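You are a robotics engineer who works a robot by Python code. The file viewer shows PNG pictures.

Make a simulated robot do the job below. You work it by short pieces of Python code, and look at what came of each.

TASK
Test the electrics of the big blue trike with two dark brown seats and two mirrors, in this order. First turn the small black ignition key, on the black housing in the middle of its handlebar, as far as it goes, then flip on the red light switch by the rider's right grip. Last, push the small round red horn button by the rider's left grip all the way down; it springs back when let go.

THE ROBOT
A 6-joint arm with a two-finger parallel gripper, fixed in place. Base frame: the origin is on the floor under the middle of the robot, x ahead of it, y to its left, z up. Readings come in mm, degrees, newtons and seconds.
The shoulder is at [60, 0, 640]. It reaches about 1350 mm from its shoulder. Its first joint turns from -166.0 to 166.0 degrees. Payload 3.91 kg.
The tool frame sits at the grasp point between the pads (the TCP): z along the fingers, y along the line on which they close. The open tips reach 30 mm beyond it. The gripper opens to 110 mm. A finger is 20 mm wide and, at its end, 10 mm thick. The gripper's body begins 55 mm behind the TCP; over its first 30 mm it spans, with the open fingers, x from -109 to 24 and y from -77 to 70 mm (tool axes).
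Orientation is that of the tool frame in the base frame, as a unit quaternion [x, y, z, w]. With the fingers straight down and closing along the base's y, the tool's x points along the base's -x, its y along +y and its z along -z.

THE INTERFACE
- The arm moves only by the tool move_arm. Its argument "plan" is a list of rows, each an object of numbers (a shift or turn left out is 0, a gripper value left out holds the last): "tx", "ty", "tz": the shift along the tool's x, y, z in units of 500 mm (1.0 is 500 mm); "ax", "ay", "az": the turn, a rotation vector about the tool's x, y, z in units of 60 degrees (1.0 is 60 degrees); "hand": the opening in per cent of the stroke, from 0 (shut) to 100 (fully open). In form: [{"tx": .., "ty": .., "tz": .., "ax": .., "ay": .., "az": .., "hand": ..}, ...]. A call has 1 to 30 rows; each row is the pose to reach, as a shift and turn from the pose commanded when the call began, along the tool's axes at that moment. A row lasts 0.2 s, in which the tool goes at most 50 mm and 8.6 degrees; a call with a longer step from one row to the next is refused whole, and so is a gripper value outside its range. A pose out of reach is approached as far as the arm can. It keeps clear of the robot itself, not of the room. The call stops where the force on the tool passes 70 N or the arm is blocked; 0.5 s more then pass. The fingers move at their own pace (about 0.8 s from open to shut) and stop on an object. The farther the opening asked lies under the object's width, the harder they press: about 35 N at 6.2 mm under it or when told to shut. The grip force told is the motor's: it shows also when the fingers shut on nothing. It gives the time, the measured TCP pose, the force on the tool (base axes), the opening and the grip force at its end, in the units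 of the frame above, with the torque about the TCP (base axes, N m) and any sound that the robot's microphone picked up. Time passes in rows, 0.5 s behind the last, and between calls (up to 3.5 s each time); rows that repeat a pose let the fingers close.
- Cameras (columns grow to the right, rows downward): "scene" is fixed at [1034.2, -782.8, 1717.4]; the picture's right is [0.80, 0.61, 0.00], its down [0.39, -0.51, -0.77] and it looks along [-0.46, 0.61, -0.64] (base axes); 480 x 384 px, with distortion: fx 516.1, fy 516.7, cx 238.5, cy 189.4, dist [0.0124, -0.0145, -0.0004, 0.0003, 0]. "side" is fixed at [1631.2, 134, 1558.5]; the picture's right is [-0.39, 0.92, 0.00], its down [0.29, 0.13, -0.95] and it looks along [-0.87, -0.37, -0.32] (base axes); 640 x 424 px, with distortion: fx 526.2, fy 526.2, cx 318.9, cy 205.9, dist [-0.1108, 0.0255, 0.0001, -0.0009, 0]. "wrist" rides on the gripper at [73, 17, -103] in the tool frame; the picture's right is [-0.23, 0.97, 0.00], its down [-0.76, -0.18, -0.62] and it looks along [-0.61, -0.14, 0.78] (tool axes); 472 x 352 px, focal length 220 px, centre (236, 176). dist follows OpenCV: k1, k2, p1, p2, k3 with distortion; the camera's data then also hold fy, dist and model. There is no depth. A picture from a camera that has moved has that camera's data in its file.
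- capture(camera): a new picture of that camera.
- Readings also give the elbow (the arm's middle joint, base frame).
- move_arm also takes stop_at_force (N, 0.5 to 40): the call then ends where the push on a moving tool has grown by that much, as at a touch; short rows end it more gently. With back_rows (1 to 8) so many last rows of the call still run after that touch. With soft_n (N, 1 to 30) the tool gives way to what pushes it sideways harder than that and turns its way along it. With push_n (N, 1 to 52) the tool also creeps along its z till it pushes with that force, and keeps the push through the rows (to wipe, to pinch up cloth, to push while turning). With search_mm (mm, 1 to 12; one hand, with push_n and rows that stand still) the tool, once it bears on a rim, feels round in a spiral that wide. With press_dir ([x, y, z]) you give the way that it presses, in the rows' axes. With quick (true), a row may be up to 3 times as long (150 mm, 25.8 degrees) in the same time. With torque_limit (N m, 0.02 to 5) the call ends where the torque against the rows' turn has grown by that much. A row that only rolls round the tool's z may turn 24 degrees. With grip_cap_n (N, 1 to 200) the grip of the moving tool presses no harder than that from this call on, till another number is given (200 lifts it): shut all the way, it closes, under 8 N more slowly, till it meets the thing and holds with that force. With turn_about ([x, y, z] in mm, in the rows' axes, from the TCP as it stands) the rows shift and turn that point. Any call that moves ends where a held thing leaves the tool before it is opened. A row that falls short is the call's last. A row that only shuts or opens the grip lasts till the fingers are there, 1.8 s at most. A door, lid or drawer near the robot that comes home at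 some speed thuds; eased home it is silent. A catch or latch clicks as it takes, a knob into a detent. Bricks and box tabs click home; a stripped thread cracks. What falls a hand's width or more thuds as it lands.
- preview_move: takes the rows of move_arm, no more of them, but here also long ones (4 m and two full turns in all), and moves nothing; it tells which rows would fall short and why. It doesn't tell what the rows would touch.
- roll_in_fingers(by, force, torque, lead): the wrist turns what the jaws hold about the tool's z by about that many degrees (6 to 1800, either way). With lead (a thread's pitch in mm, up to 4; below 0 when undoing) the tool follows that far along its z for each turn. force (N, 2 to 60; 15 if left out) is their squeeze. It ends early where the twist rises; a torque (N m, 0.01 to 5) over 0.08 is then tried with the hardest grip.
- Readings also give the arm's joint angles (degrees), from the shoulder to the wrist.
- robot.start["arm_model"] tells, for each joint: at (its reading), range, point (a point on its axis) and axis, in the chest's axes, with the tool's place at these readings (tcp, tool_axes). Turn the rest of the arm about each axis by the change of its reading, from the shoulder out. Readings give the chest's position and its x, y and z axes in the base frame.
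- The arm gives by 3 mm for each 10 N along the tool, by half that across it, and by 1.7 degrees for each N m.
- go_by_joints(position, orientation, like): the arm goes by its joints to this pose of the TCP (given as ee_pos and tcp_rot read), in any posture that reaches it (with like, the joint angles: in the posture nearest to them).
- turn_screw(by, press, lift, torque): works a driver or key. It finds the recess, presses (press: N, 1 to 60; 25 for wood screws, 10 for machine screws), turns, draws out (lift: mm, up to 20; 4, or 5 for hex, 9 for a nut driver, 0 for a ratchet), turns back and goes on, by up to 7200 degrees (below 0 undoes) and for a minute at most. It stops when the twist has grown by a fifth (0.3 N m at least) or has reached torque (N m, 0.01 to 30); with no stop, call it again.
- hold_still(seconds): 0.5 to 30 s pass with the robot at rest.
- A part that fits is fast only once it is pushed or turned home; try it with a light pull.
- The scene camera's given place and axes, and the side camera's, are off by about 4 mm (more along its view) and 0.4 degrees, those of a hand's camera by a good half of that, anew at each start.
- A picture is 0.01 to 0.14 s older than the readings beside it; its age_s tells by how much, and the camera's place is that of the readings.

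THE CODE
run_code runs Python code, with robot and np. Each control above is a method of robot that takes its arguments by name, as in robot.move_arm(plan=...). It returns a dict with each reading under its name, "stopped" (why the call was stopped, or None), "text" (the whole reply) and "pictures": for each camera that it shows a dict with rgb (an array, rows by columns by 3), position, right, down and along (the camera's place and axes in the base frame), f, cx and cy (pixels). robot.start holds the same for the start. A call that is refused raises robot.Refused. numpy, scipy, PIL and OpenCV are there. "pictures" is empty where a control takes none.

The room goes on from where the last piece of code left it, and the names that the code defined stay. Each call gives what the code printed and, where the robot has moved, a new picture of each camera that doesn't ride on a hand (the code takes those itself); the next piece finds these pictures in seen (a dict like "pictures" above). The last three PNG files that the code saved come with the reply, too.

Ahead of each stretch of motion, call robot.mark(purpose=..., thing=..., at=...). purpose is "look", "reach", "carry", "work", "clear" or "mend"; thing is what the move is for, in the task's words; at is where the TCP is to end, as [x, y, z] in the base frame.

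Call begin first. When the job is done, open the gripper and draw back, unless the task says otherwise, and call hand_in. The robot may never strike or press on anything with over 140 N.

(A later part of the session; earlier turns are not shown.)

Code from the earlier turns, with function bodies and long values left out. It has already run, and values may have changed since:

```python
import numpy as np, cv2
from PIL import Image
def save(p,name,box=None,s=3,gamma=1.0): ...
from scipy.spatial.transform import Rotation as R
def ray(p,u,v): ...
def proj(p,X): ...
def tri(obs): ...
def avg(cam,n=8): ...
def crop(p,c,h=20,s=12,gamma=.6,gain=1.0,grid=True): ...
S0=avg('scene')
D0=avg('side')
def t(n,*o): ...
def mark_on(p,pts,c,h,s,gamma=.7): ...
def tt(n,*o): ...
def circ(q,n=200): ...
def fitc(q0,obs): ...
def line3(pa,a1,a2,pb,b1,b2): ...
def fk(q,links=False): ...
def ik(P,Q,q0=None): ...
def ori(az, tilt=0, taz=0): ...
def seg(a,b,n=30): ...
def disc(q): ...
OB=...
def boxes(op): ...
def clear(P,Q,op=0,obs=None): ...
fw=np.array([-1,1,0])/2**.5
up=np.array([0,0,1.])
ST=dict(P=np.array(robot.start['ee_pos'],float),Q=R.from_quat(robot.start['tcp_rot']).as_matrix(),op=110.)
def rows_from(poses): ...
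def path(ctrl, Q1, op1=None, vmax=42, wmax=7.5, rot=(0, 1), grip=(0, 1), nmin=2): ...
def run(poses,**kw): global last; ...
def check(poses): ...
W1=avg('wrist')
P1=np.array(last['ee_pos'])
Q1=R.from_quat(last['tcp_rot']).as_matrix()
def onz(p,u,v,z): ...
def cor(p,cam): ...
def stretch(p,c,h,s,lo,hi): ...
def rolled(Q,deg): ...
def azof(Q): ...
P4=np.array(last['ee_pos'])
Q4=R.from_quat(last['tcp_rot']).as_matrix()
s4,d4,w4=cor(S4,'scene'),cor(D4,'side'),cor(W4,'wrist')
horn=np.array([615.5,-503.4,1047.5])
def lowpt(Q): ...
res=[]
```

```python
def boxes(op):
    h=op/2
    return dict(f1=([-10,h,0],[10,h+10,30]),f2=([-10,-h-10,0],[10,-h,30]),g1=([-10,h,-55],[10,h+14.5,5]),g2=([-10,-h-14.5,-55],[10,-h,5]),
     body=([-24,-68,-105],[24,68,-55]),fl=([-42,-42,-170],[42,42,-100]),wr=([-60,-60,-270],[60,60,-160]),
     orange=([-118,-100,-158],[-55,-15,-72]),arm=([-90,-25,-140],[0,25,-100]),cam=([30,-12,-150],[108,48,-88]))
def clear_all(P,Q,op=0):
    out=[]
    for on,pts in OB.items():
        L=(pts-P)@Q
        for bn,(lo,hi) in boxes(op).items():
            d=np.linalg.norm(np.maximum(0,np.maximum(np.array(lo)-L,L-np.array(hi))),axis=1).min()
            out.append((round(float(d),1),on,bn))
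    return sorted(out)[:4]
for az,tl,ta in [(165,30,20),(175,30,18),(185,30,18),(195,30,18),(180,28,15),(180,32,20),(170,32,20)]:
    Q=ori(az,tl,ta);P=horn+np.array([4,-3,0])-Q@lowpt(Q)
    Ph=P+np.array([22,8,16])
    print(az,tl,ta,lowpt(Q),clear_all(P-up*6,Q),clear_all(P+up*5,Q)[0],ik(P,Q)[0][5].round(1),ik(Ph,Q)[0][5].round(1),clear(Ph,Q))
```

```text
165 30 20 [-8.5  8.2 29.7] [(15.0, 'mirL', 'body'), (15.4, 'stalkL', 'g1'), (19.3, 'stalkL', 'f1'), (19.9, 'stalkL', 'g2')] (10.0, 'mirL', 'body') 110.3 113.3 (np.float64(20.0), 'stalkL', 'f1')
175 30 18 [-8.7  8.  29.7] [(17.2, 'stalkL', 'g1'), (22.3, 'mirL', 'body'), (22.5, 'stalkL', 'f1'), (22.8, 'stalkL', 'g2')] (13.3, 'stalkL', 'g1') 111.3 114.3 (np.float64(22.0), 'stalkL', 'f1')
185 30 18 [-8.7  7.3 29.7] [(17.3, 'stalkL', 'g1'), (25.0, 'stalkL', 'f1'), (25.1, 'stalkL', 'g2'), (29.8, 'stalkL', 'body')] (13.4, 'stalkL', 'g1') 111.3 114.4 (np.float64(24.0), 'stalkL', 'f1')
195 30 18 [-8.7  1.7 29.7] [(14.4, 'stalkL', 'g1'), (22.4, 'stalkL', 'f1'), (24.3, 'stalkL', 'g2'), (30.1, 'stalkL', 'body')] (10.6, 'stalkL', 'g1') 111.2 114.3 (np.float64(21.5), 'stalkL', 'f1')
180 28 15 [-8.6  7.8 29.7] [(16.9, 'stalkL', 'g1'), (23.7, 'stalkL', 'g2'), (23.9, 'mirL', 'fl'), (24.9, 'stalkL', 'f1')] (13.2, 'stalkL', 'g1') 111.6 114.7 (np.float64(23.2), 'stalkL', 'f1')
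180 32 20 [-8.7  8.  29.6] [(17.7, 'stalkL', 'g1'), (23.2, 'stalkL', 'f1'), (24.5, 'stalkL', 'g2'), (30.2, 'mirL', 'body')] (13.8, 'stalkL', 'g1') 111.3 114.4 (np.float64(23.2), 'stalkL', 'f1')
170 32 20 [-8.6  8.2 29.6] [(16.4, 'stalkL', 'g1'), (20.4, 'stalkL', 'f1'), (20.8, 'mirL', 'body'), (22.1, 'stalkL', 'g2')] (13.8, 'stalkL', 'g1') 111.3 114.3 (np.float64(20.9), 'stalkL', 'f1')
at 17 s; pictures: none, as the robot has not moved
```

```python
Qh=ori(180,30,20)
Ppress=horn+np.array([3,-1.5,0])-Qh@lowpt(Qh)
Phov=Ppress+np.array([19,5,14])
P_=ST['P'].copy();Qc=ST['Q'].copy()
ps=path([P_-fw*45-Qc[:,2]*45,Phov+np.array([85,70,25]),Phov],Qh,None,rot=(.08,.97),vmax=38)
q=None
for P,Q,op in ps:
    q=ik(P,Q,q)[0];print(P,P+30*Q[:,2],clear_all(P,Q)[0],q)
print(robot.preview_move(plan=rows_from(ps))['text'])
```

```text
[ 863.6 -270.8 1089.3] [ 876.  -258.3 1065. ] (21.9, 'stalkR', 'g1') [26.3 21.2  0.  65.3 34.2 82.  17.3]
[ 860.3 -284.7 1095.8] [ 872.8 -272.2 1071.6] (30.9, 'stalkR', 'f1') [27.3 21.7  0.  63.8 34.3 83.4 17. ]
[ 851.9 -301.9 1101.6] [ 862.4 -289.7 1076.3] (37.2, 'stalkR', 'f1') [28.1 23.4  0.  60.  31.6 88.9 15.4]
[ 838.8 -321.  1106. ] [ 846.9 -309.3 1079.6] (51.3, 'stalkR', 'f1') [29.  25.   0.  56.2 28.3 95.  12.8]
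[ 822.2 -341.2 1109. ] [ 827.6 -330.3 1081.6] (74.0, 'stalkR', 'f1') [ 29.8  26.5   0.   52.8  24.4 101.1   9.2]
[ 803.  -361.9 1110.7] [ 805.6 -352.1 1082.4] (102.0, 'stalkR', 'f1') [ 30.5  27.8   0.   50.   19.7 106.8   4.5]
[ 782.1 -382.6 1111.2] [ 781.7 -374.4 1082.4] (132.5, 'stalkR', 'f1') [ 31.1  28.6   0.   48.1  14.2 111.7  -1.1]
[ 760.4 -403.  1110.7] [ 757.1 -396.6 1081.5] (123.4, 'stalkL', 'body') [ 31.7  29.1   0.   47.3   8.  115.4  -7.6]
[ 738.5 -422.7 1109.2] [ 732.6 -418.3 1080.2] (111.4, 'stalkL', 'body') [ 32.1  29.    0.   47.6   1.2 117.6 -14.6]
[ 717.3 -441.2 1107. ] [ 708.9 -438.9 1078.3] (88.3, 'stalkL', 'f2') [ 32.5  28.4   0.   49.   -5.6 118.5 -21.6]
[ 697.3 -458.1 1104.2] [ 687.  -458.  1076.1] (63.0, 'stalkL', 'f2') [ 32.9  27.6   0.   51.  -12.  118.1 -28. ]
[ 679.4 -473.1 1101.1] [ 667.4 -475.  1073.6] (44.3, 'stalkL', 'f2') [ 33.2  26.6   0.   53.5 -17.7 116.9 -33.4]
[ 664.1 -485.8 1097.8] [ 650.9 -489.4 1071.2] (28.6, 'stalkL', 'f1') [ 33.5  25.6   0.   55.9 -22.4 115.3 -37.7]
[ 652.2 -495.6 1094.9] [ 638.1 -500.7 1068.9] (21.4, 'stalkL', 'f1') [ 33.8  24.8   0.   58.  -26.  113.7 -40.8]
[ 644.1 -502.3 1092.6] [ 630.  -507.4 1066.6] (21.7, 'stalkL', 'g1') [ 34.4  24.4   0.   59.  -26.2 112.9 -41.3]
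would fall short: row 9, 10, 11, 12, 13 (row 9: joint 5 at its end (1 is at the shoulder); short by 19.0 mm and 5.0 degrees; another posture of the arm reaches the last pose)
at 17 s; pictures: scene, side
```

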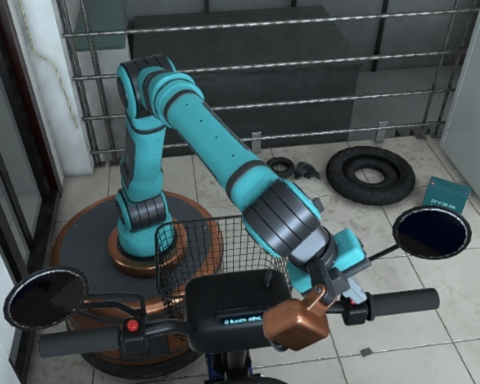

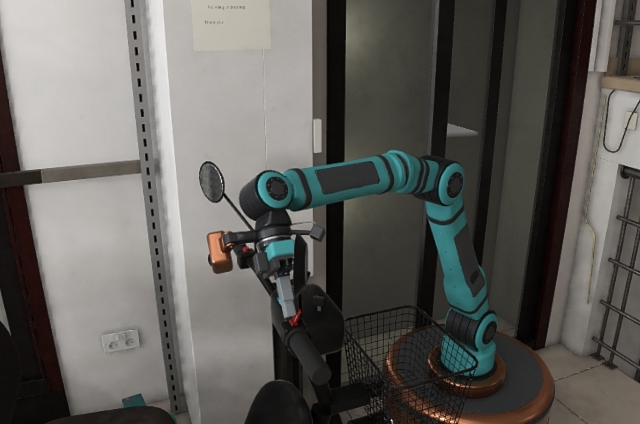

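```python
ps0=path([P_-fw*45-Qc[:,2]*40,Phov+np.array([75,70,12]),Phov],Qh,None,rot=(.08,.99),vmax=36,wmax=7)
ps=[];N=len(ps0)
Lc=np.cumsum([np.linalg.norm(ps0[i][0]-(ps0[i-1][0] if i else P_)) for i in range(N)]);Lc/=Lc[-1]
for (P,Q,op),e in zip(ps0,Lc):
    rad=np.array([P[0]-60,P[1],0]);rad/=np.linalg.norm(rad)
    k=np.sin(np.pi*np.clip((e-.1)/.9,0,1)**1.2)
    ps.append((P,R.from_rotvec(-np.cross(up,rad)*np.radians(11*k)).as_matrix()@Q,op))
q=None;Qp=Qc
for P,Q,op in ps:
    q=ik(P,Q,q)[0];print(P,P+30*Q[:,2],clear_all(P,Q)[0],q,round(np.degrees(R.from_matrix(Qp.T@Q).magnitude()),1));Qp=Q
print(robot.preview_move(plan=rows_from(ps))['text'])
```

```text
[ 863.8 -270.2 1088.4] [ 876.3 -257.7 1064.1] (21.7, 'stalkR', 'g1') [26.3 21.2  0.  65.4 34.2 81.9 17.3] 0.0
[ 860.9 -283.  1093.7] [ 873.4 -270.6 1069.4] (30.0, 'stalkR', 'g1') [27.2 21.7  0.  64.1 34.3 83.1 17. ] 0.0
[ 853.1 -298.7 1098.1] [ 864.2 -286.5 1073.1] (35.6, 'stalkR', 'f1') [28.  22.8  0.  61.5 32.3 87.  15.2] 3.6
[ 841.1 -316.  1101.3] [ 850.8 -304.5 1075.4] (46.9, 'stalkR', 'f1') [28.9 23.5  0.  59.4 29.5 90.5 11.9] 4.8
[ 825.9 -334.2 1103.3] [ 834.2 -323.8 1076.5] (66.2, 'stalkR', 'f1') [29.7 23.8  0.  58.  26.  93.5  7.8] 5.5
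[ 808.4 -353.  1104.5] [ 815.1 -344.1 1076.6] (90.8, 'stalkR', 'f1') [30.5 23.8  0.  57.2 21.8 96.   3.2] 6.0
[ 789.2 -372.1 1104.7] [ 794.2 -365.  1076. ] (118.4, 'stalkR', 'f1') [31.1 23.6  0.  56.8 16.9 98.  -1.8] 6.4
[ 769.1 -391.1 1104.4] [ 772.1 -386.1 1075. ] (117.5, 'stalkL', 'body') [31.7 23.4  0.  56.7 11.4 99.9 -6.7] 6.7
[ 748.6 -409.7 1103.5] [ 749.3 -406.8 1073.6] (105.6, 'stalkL', 'body') [ 32.1  23.2   0.   56.7   5.6 101.8 -11.6] 6.9
[ 728.4 -427.6 1102.2] [ 726.6 -426.7 1072.2] (94.6, 'stalkL', 'body') [ 32.5  23.2   0.   56.8  -0.4 103.9 -16.4] 6.9
[ 709.1 -444.6 1100.6] [ 704.5 -445.4 1070.9] (82.1, 'stalkL', 'f2') [ 32.8  23.4   0.   57.   -6.2 106.2 -21.3] 6.9
[ 691.2 -460.2 1098.8] [ 683.9 -462.4 1069.8] (59.3, 'stalkL', 'f2') [ 33.1  23.6   0.   57.2 -11.8 108.4 -26.2] 6.7
[ 675.3 -474.2 1097. ] [ 665.5 -477.5 1068.8] (42.3, 'stalkL', 'f2') [ 33.5  23.9   0.   57.6 -16.9 110.2 -31.1] 6.2
[ 661.8 -486.1 1095.2] [ 650.  -490.4 1068. ] (27.8, 'stalkL', 'f1') [ 33.8  24.1   0.   58.1 -21.2 111.6 -35.5] 5.4
[ 651.3 -495.7 1093.7] [ 638.  -500.6 1067.3] (21.2, 'stalkL', 'f1') [ 34.1  24.3   0.   58.7 -24.6 112.4 -39.2] 4.3
[ 644.1 -502.3 1092.6] [ 630.  -507.4 1066.6] (21.7, 'stalkL', 'g1') [ 34.4  24.4   0.   59.  -26.2 112.9 -41.3] 2.2
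every row is in reach
at 17 s; pictures: scene, side
```

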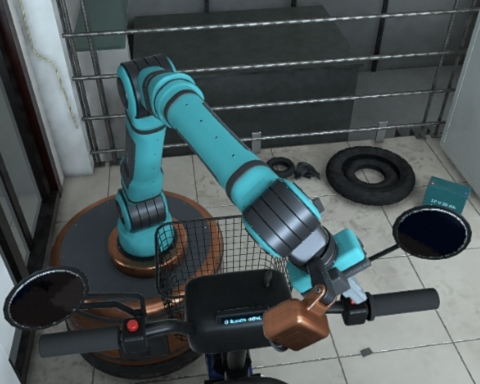

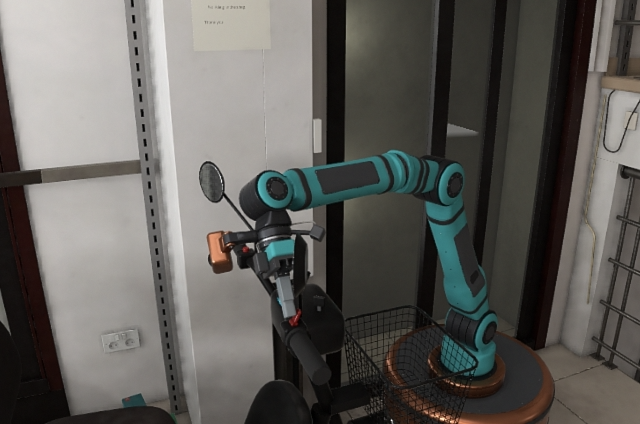

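```python
robot.mark(purpose='reach',thing='horn button',at=Ppress.tolist())
run(ps)
W7=avg('wrist');S7=avg('scene');D7=avg('side')
save(W7,'w.png',s=3,gamma=.7)
P7=np.array(last['ee_pos']);Q7=R.from_quat(last['tcp_rot']).as_matrix()
s7,d7,w7=cor(S7,'scene'),cor(D7,'side'),cor(W7,'wrist')
pts={n:P7+Q7@np.array(v) for n,v in dict(a=[-10,-10,30],b=[-10,10,30],c=[10,-10,30],d=[10,10,30]).items()}
pts['H']=horn
for i in (0,15,29,35,40,45,50): pts['s%d'%i]=OB['stalkL'][i]
Image.fromarray(np.hstack([mark_on(s7,pts,(135,315),30,12),mark_on(d7,pts,(245,240),30,12)])).save('b.png')
Image.fromarray(np.hstack([mark_on(w7,pts,(240,110),75,6),np.vstack([crop(S7,(355,297),25,9),crop(D7,(300,312),25,9)])])).save('a.png')
```

```text
t: 20.4
ee_pos: [640.9, -502.9, 1090.6]
tcp_rot: [0.001, 0.966, -0.088, -0.244]
ft_force: [-1.3, 0.2, 0.0]
moment: [0.01, 0.03, 0.0]
opening: 0.0
grip_force: 27.3
joint angles: [34.7, 23.7, 0.0, 59.7, -26.0, 112.7, -41.2]
elbow: [289.4, -160.0, 1162.3]
joints allow a turn about the tool's z of: [180.0, -100.0]
chest position: [63.0, -1.0, 640.2]
chest axes: [[1.0, 0.0, -0.0042], [0.0, 1.0, 0.0023], [0.0042, -0.0023, 1.0]]
at 20 s; pictures: scene, side, w.png, b.png, a.png
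```

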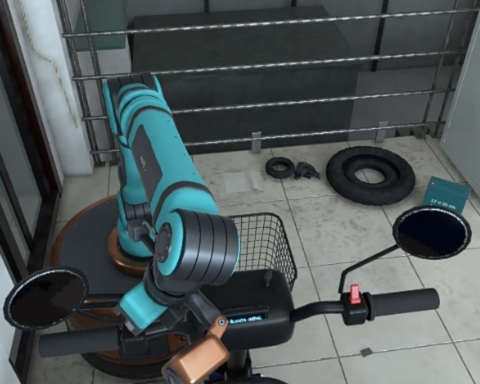

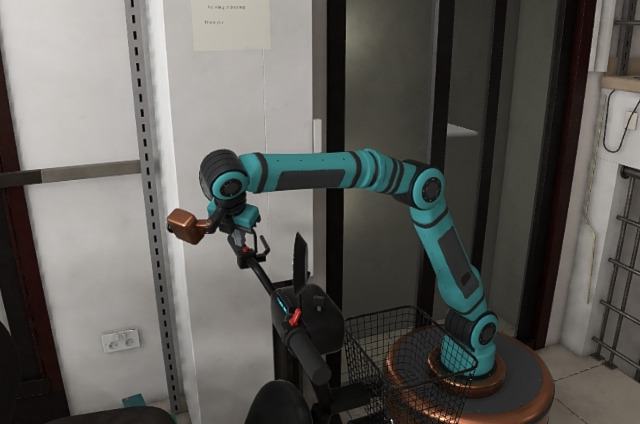

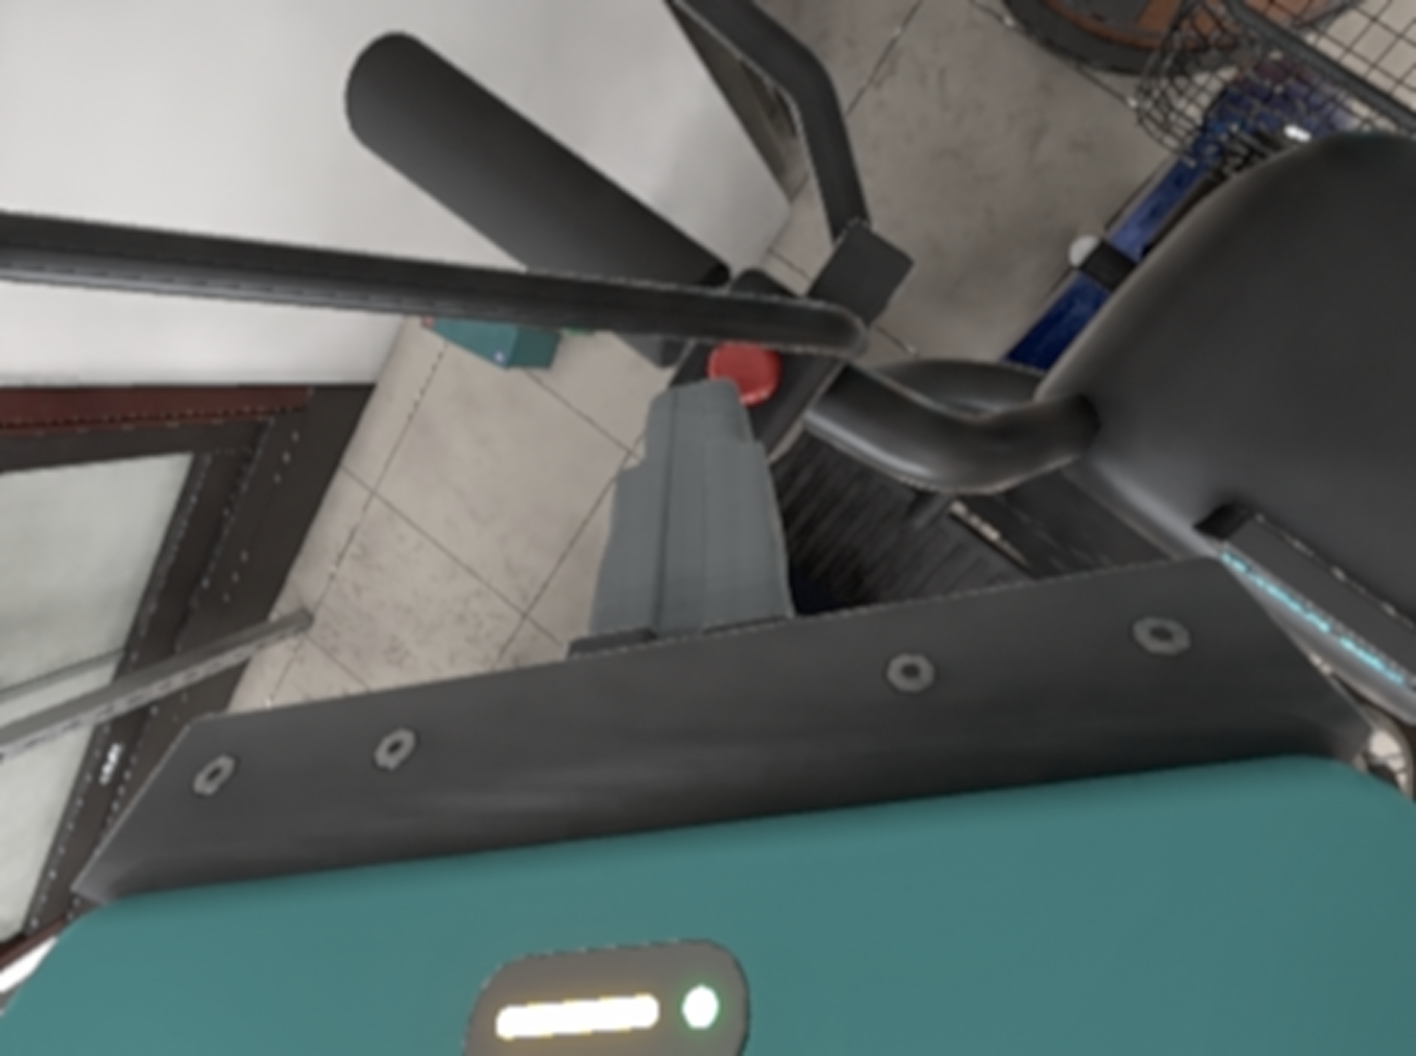

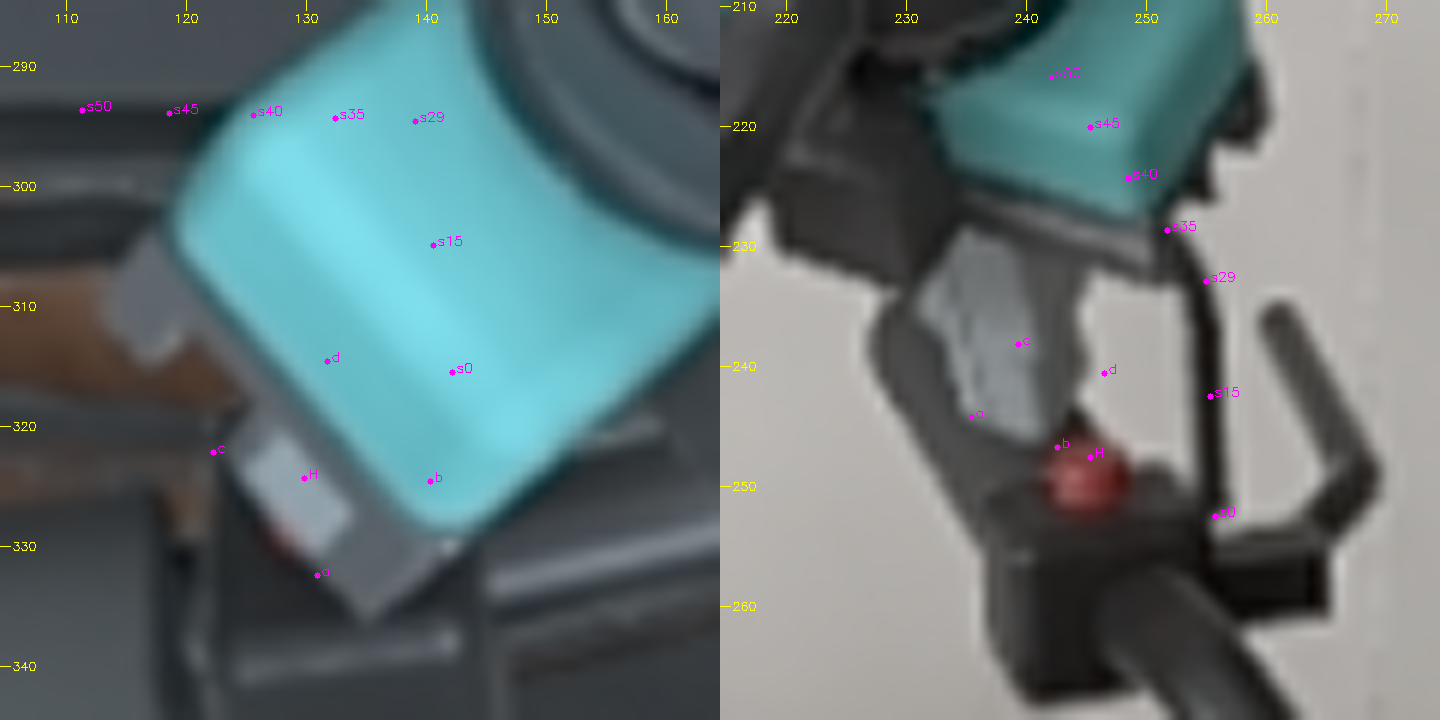

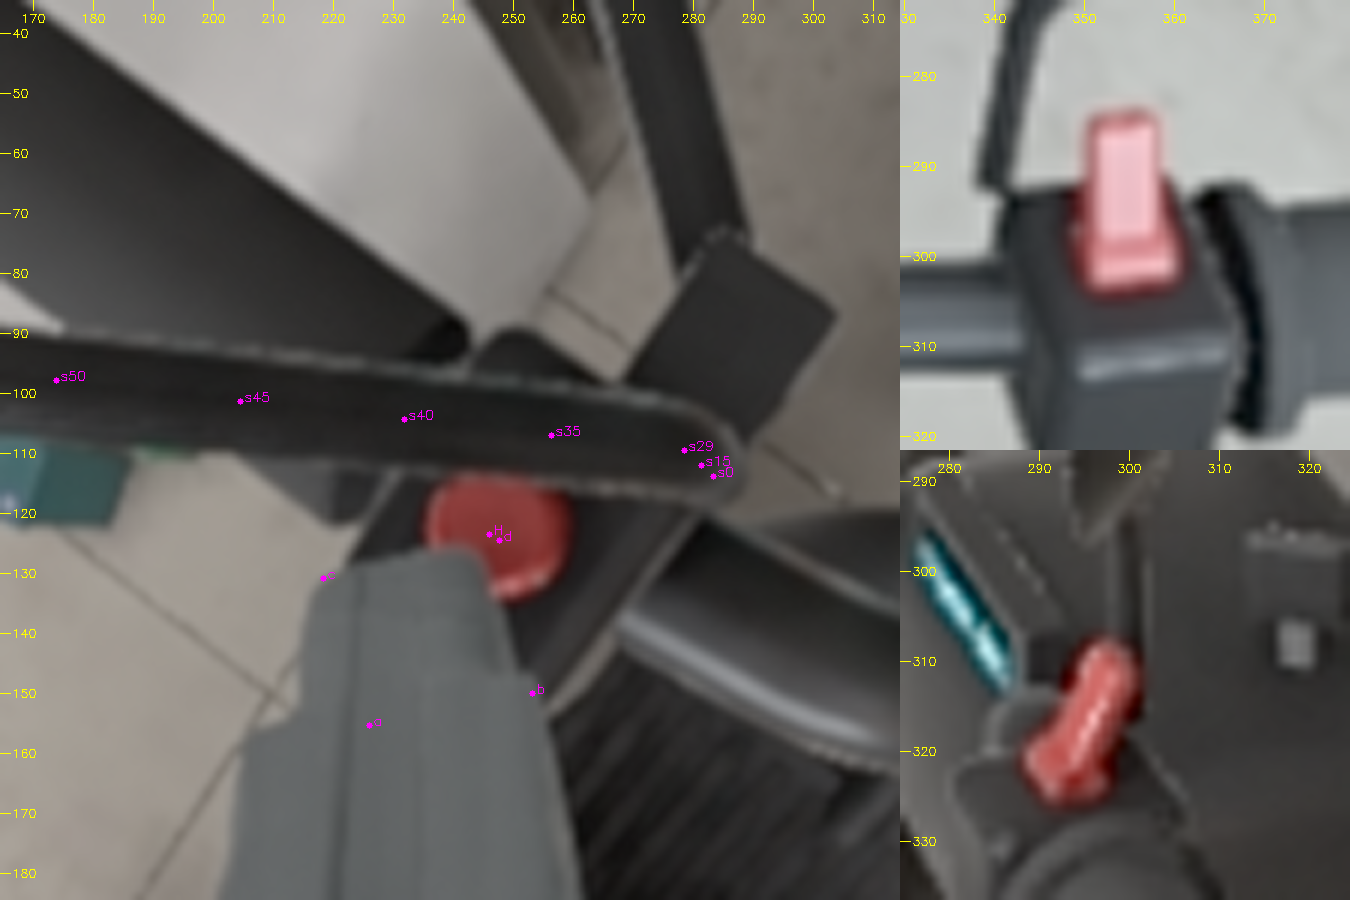

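```python
def recam(W,P,Q):
    q=cor(W,'wrist')
    q['position']=P+Q@(Q1.T@(W1['position']-P1))
    for k in('right','down','along'): q[k]=Q@(Q1.T@W1[k])
    return q
w7b=recam(W7,P7,Q7)
print(Q7.T@(W7['position']-P7),[ (Q7.T@W7[k]*1000,Q1.T@W1[k]*1000) for k in('right','along')])
for v in ([10,10,30],[10,-10,30]): print(proj(w7b,P7+Q7@np.array(v)),proj(w4,P4+Q4@np.array(v)))
t('horn',(w7b,247.3,122.5),(d7,244.8,247.3))
t('horn',(w7b,247.3,122.5),(d7,244.8,247.3),(s7,132,324))
print(onz(w7b,247.3,122.5,1047.5))
print('corner',P7+Q7@lowpt(Q7))
Image.fromarray(crop(W7,(245,125),25,18)).save('a.png')
```

```text
[  72.8   16.9 -104.4] [(array([-227.1,  973.8,   -2.6]), array([-226.1,  974.1,   -3.1])), (array([-606.7, -139.4,  782.6]), array([-607. , -138.3,  782.6]))]
[[245.  123.9]] [[244.3 124.6]]
[[215.8 130.3]] [[214.9 130.9]]
horn [ 616.6 -502.1 1048.8] [array([-2.2,  1.7]), array([0.8, 0.1])]
horn [ 617.3 -501.7 1048.8] [array([-1.5,  2.5]), array([0.8, 0.2]), array([-0.6, -0.3])]
[ 615.6 -500.5 1047.5]
corner [ 634.2 -500.5 1059.5]
at 20 s; pictures: a.png
```

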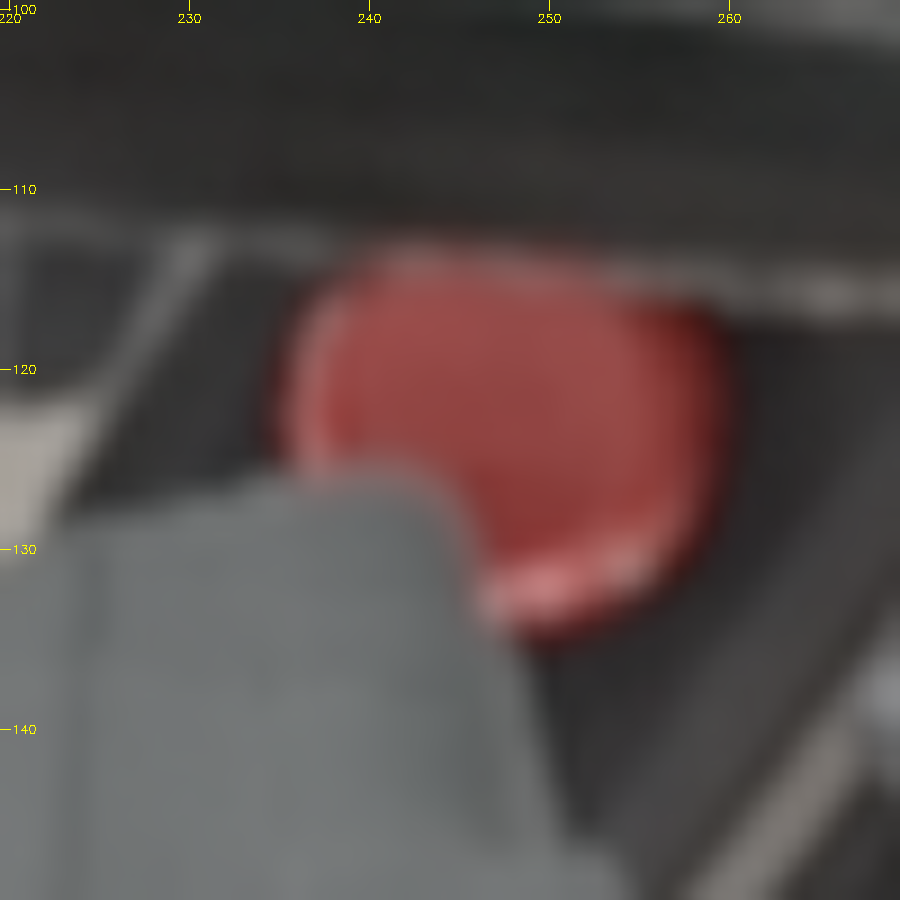

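```python
c0=P7+Q7@lowpt(Q7)
tg=[(630,1058.3),(624.5,1056),(620.5,1053.3),(618.7,1050.5)]+[(618.5,z) for z in np.arange(1048.5,1034,-1.2)]
ps=[(ST['P']+np.array([x-c0[0],-.3*min(1,(c0[0]-x)/15),z-c0[2]]),ST['Q'],None) for x,z in tg]
print(len(ps),min(clear_all(P+(P7-ST['P'])-np.array([.5,2,0]),Q)[0] for P,Q,_ in ps))
robot.mark(purpose='work',thing='horn button',at=(P7+np.array([618.5-c0[0],0,1042-c0[2]])).tolist())
run(ps,stop_at_force=16)
P8=np.array(last['ee_pos']);Q8=R.from_quat(last['tcp_rot']).as_matrix()
print('corner',P8+Q8@lowpt(Q8))
W8=avg('wrist',4);D8=avg('side')
Image.fromarray(np.hstack([crop(D0,(245,248),16,16),crop(D8,(245,248),16,16),crop(W8,(240,135),64,4)])).save('a.png')
```

```text
17 (10.8, 'stalkL', 'g1')
t: 24.2
ee_pos: [625.4, -502.6, 1076.4]
tcp_rot: [0.002, 0.966, -0.087, -0.245]
ft_force: [-1.0, -2.8, 3.3]
moment: [-0.09, 0.05, -0.01]
opening: 0.0
grip_force: 27.2
joint angles: [35.2, 21.9, 0.0, 64.1, -26.0, 110.3, -40.6]
elbow: [275.2, -150.9, 1173.4]
joints allow a turn about the tool's z of: [180.0, -100.0]
chest position: [62.7, -1.0, 640.3]
chest axes: [[1.0, 0.0, -0.0037], [0.0, 1.0, 0.0023], [0.0037, -0.0023, 1.0]]
heard: click
stopped in row 16: the force on the tool changed by as much as was asked; the commanded pose now lies on the row's line, as far along as the tool got
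corner [ 618.7 -500.2 1045.3]
at 24 s; pictures: scene, side, a.png
```

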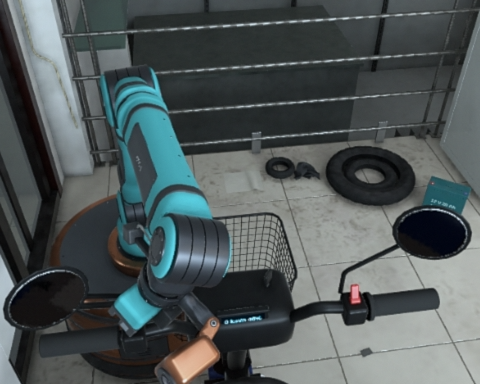

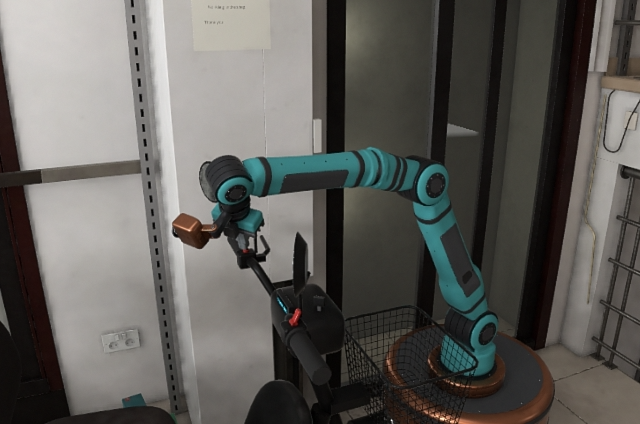

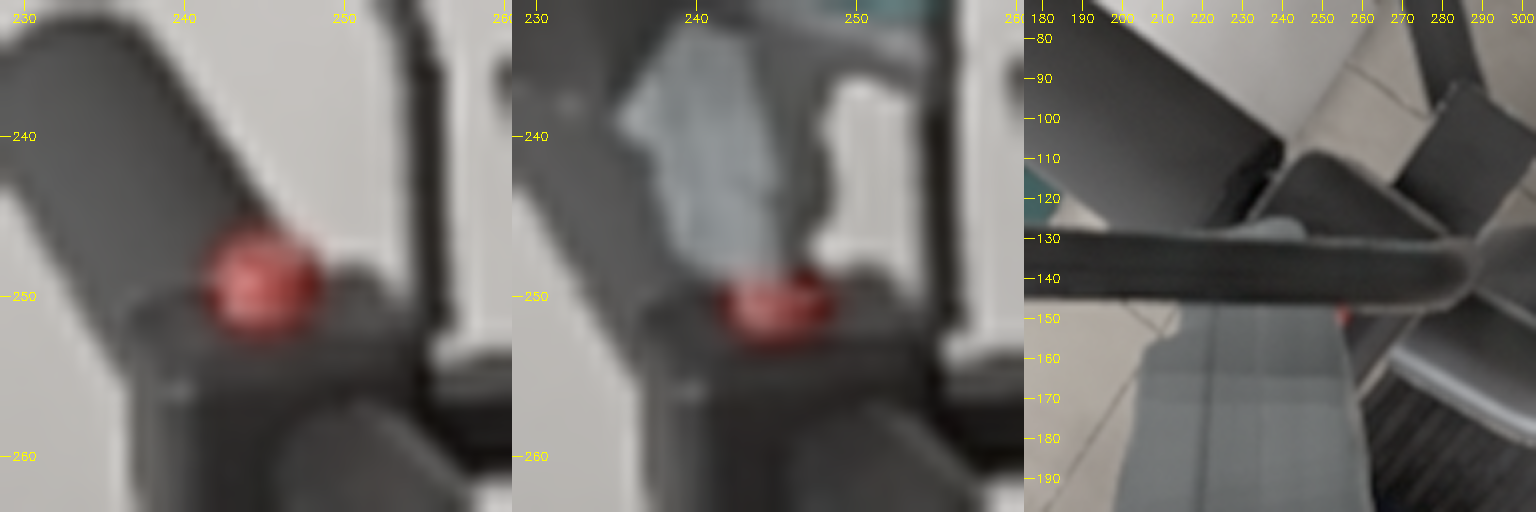

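```python
P_=ST['P'].copy()
Pend=np.array([675.,-375.,1185.]);Qend=ori(180,0,0)
ps=path([P_+np.array([22,4,32]),P_+np.array([70,70,35]),Pend],Qend,110.,rot=(.13,1),grip=(.45,1),vmax=28)
ps=[(P_+np.array([1.5,0,6]),ST['Q'],0.)]+ps
q=None
for P,Q,op in ps:
    q=ik(P,Q,q)[0];print(P,(P+Q@lowpt(Q)),round(op),clear_all(P-np.array([.5,2,0]),Q,op)[0],q[5].round(1))
print(robot.preview_move(plan=rows_from(ps))['text'])
```

```text
[ 626.9 -502.6 1082.4] [ 620.2 -500.2 1051.3] 0 (11.6, 'stalkL', 'g1') 111.1
[ 632.3 -499.8 1084.9] [ 625.6 -497.4 1053.8] 0 (13.7, 'stalkL', 'g1') 111.7
[ 643.9 -490.5 1095.4] [ 637.7 -487.9 1064.2] 0 (13.5, 'stalkL', 'f1') 112.9
[ 656.9 -474.5 1106.1] [ 652.8 -471.2 1074.6] 0 (21.4, 'stalkL', 'f1') 112.6
[ 668.4 -454.1 1117.9] [ 666.6 -450.3 1086.3] 0 (35.7, 'stalkL', 'f2') 111.6
[ 676.3 -432.1 1131.7] [ 676.9 -429.2 1100.3] 25 (50.8, 'stalkL', 'f2') 110.3
[ 679.7 -411.4 1147.3] [ 682.6 -409.4 1116.3] 53 (64.1, 'stalkL', 'f2') 108.9
[ 679.4 -394.3 1163. ] [ 682.5 -393.2 1132.6] 78 (75.1, 'stalkL', 'f2') 107.5
[ 677.2 -382.  1176.4] [ 678.4 -381.6 1146.3] 98 (83.4, 'stalkL', 'f2') 106.4
[ 675. -375. 1185.] [ 675. -375. 1155.] 110 (88.3, 'stalkL', 'f2') 105.7
every row is in reach
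at 24 s; pictures: scene, side
```

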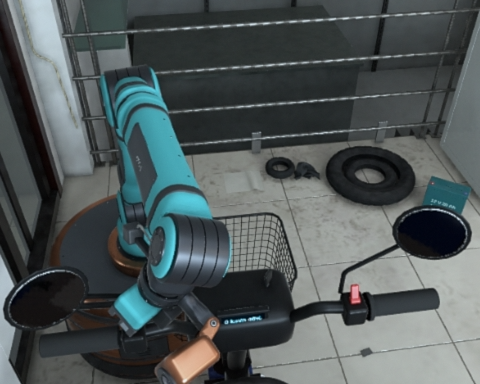

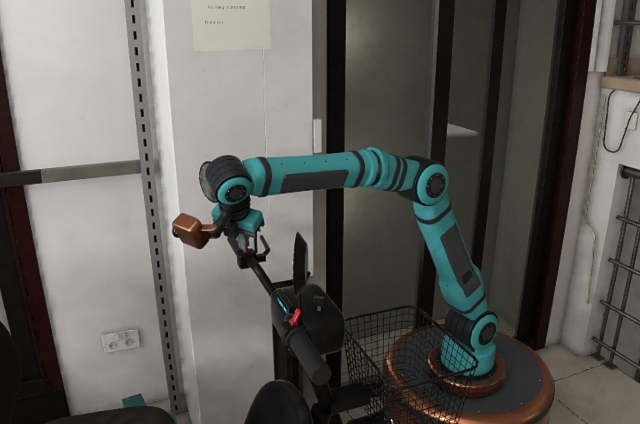

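```python
ps=path([P_+np.array([30,-2,26]),P_+np.array([72,66,32]),Pend],Qend,110.,rot=(.11,1),grip=(.45,1),vmax=28)
ps=[(P_+np.array([2,0,5]),ST['Q'],0.)]+ps
print([clear_all(P-np.array([.5,2,0]),Q,op)[0][0] for P,Q,op in ps])
pv=robot.preview_move(plan=rows_from(ps))['text'];print(pv);assert 'every row' in pv
robot.mark(purpose='clear',thing='horn button',at=Pend.tolist())
run(ps)
W9=avg('wrist',4);S9=avg('scene');D9=avg('side')
save(W9,'w.png',s=2,gamma=.7)
a=np.vstack([S0['rgb'][190:],S9['rgb'][190:]]);save(dict(rgb=a),'a.png',s=3,gamma=.7)
Image.fromarray(np.vstack([np.hstack([crop(p,(245,248),20,10),crop(p,(293,316),20,10),crop(p,(319,303),20,10,gain=2)]) for p in (D0,D9)])).save('b.png')
```

```text
[12.4, 16.5, 18.0, 26.6, 39.8, 52.9, 64.8, 75.2, 83.4, 88.3]
every row is in reach
t: 26.7
ee_pos: [677.3, -373.4, 1182.5]
tcp_rot: [0.001, 1.0, 0.0, -0.002]
ft_force: [0.2, -0.6, -0.8]
moment: [-0.02, 0.0, -0.01]
opening: 110.3
grip_force: 0.0
joint angles: [31.2, 15.4, 0.0, 59.0, -0.1, 105.6, -31.1]
elbow: [233.7, -104.8, 1196.9]
joints allow a turn about the tool's z of: [180.0, -120.0]
chest position: [62.7, -0.6, 640.2]
chest axes: [[1.0, 0.0, -0.0037], [0.0, 1.0, 0.0017], [0.0037, -0.0017, 1.0]]
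at 27 s; pictures: scene, side, w.png, a.png, b.png
```

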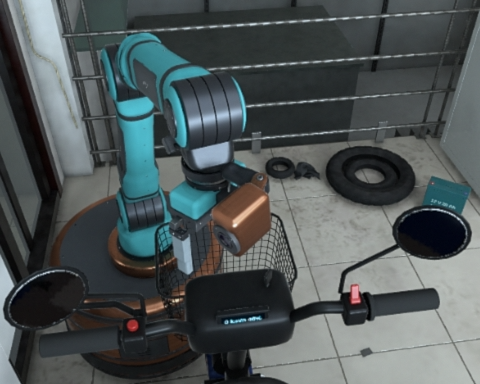

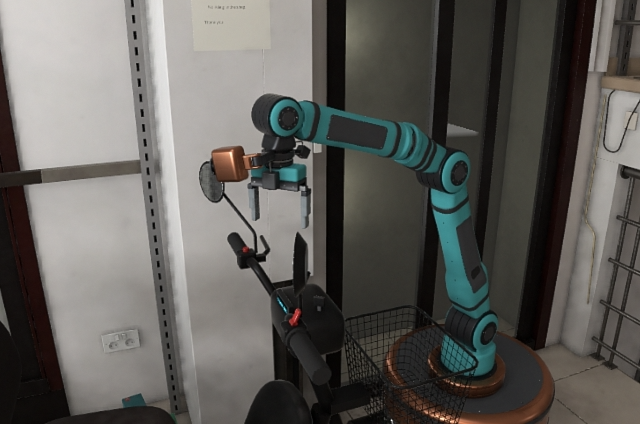

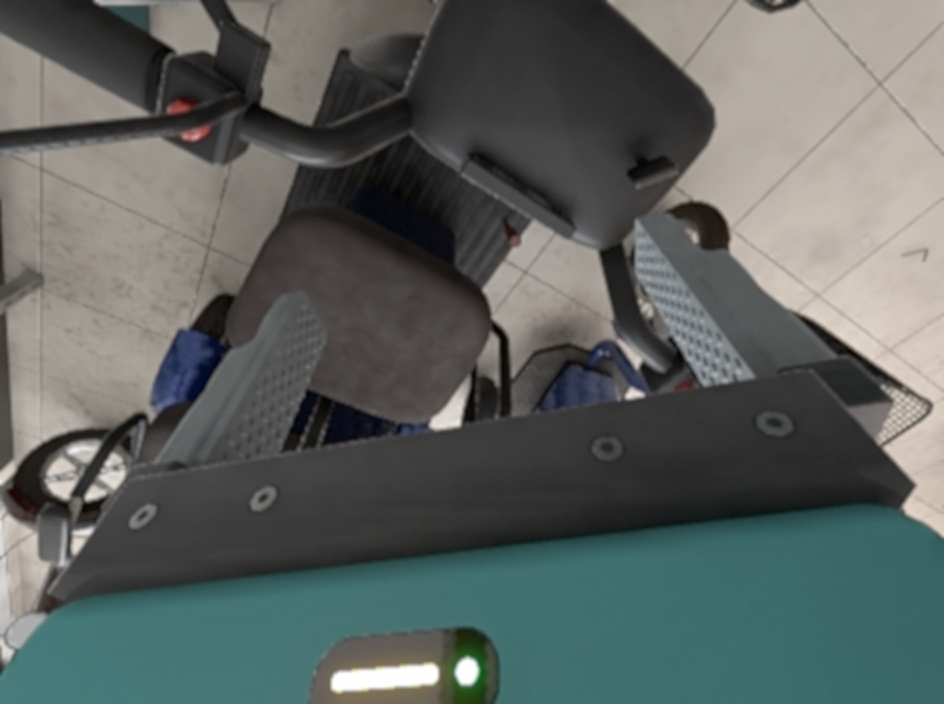

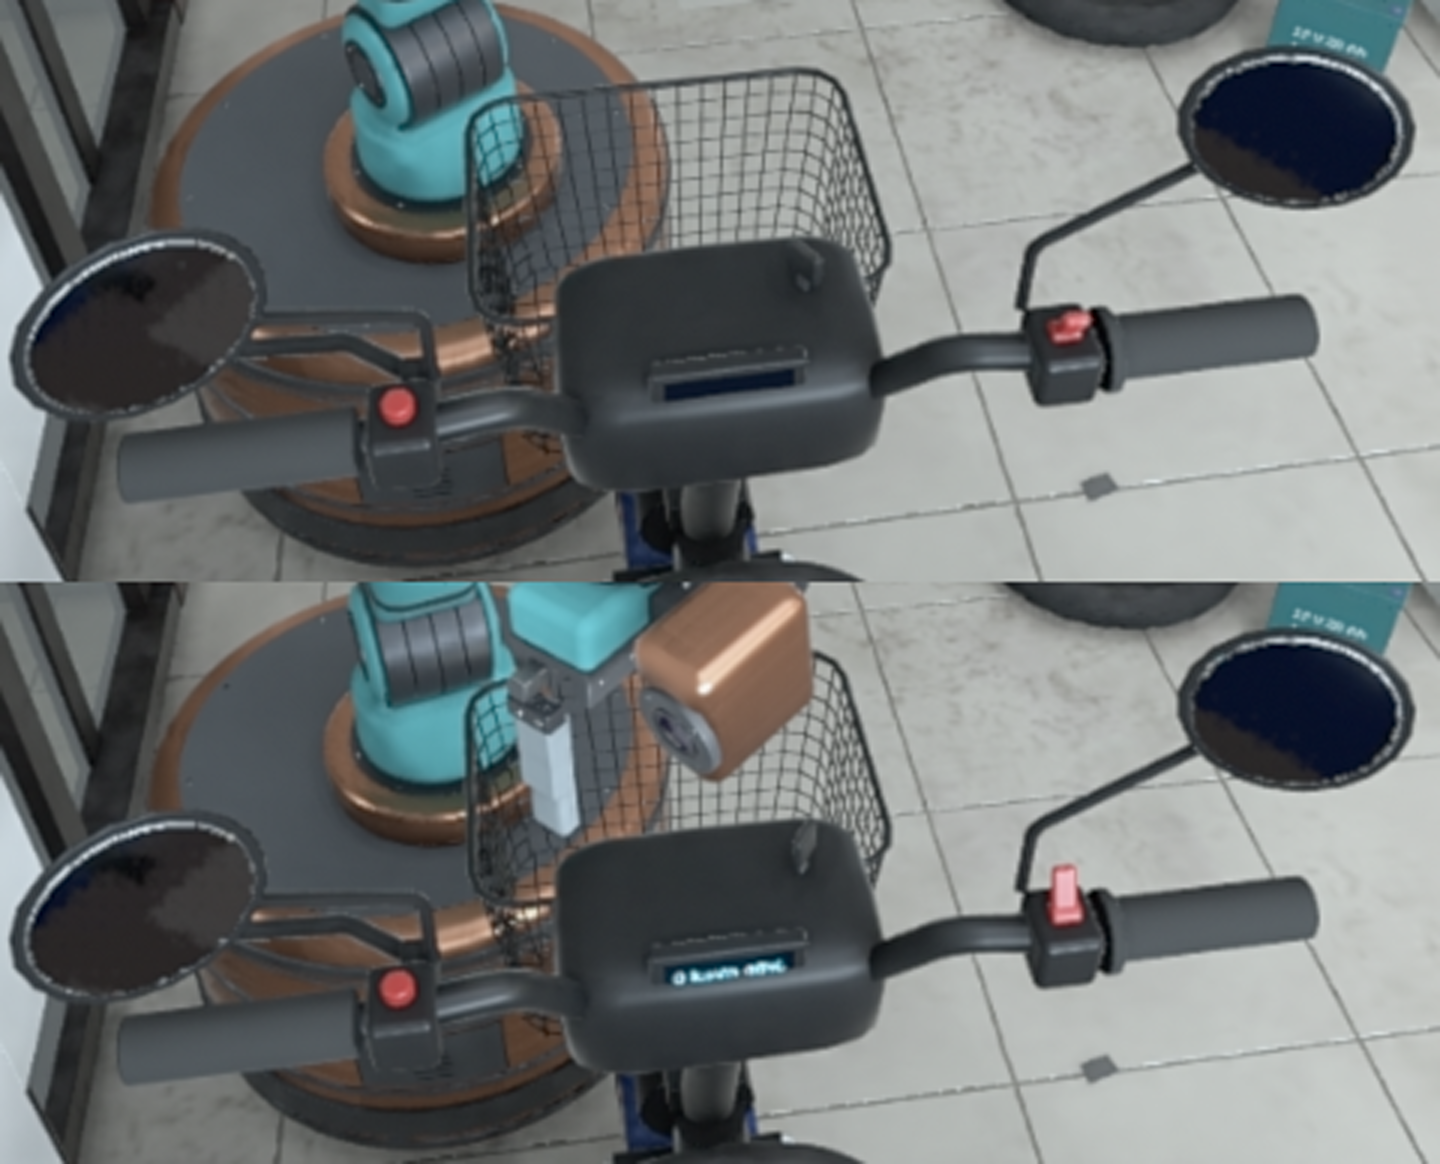

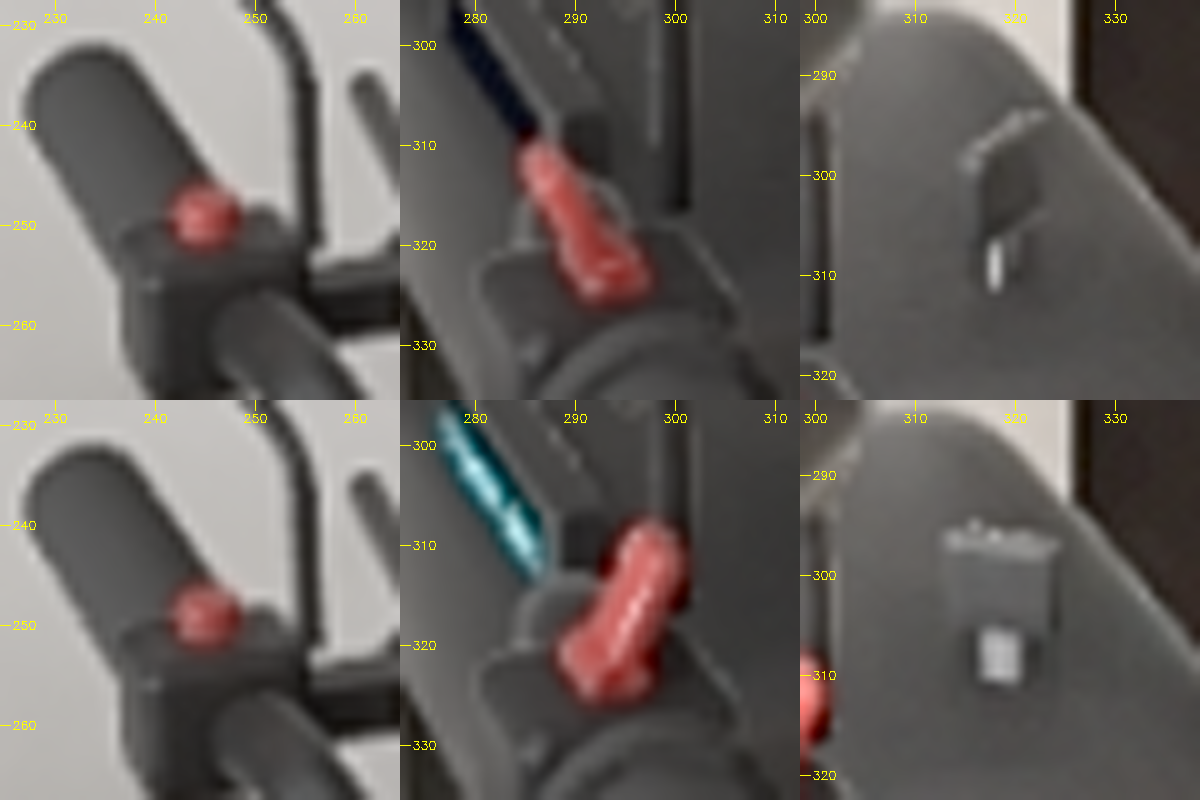

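```python
w9=cor(W9,'wrist');k=np.array([710.4,-265.5,1013.]);u=np.array([np.cos(np.radians(99.8)),np.sin(np.radians(99.8)),0])
c=proj(w9,k)[0]
Image.fromarray(mark_on(w9,dict(A=k+12*u,B=k-12*u),c,22,18,gamma=.5)).save('a.png')
```

```text
at 27 s; pictures: a.png
```

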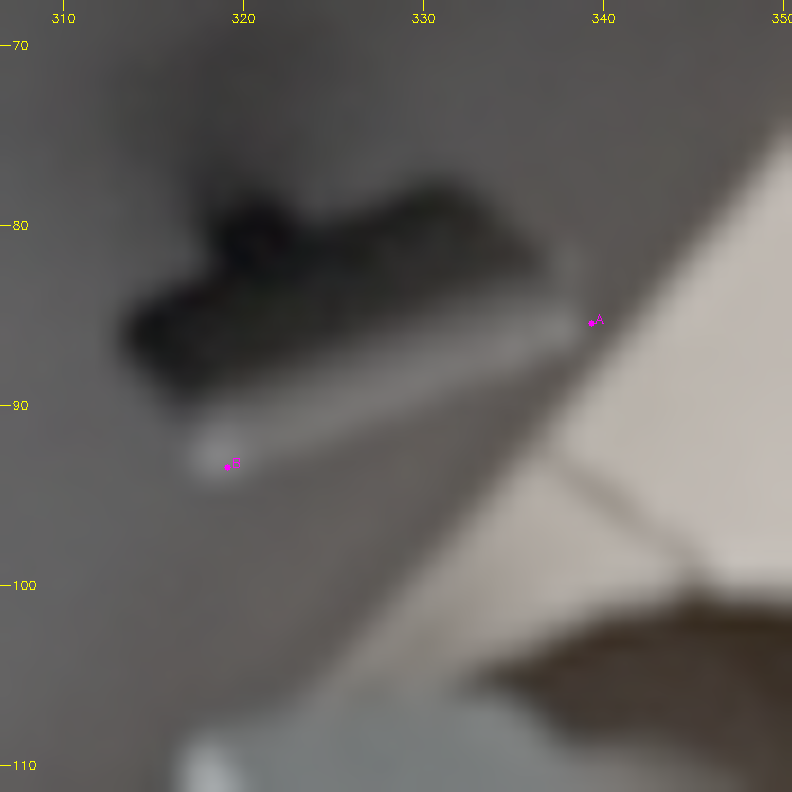

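Request:
hand_in()

```text
Handed in.
```

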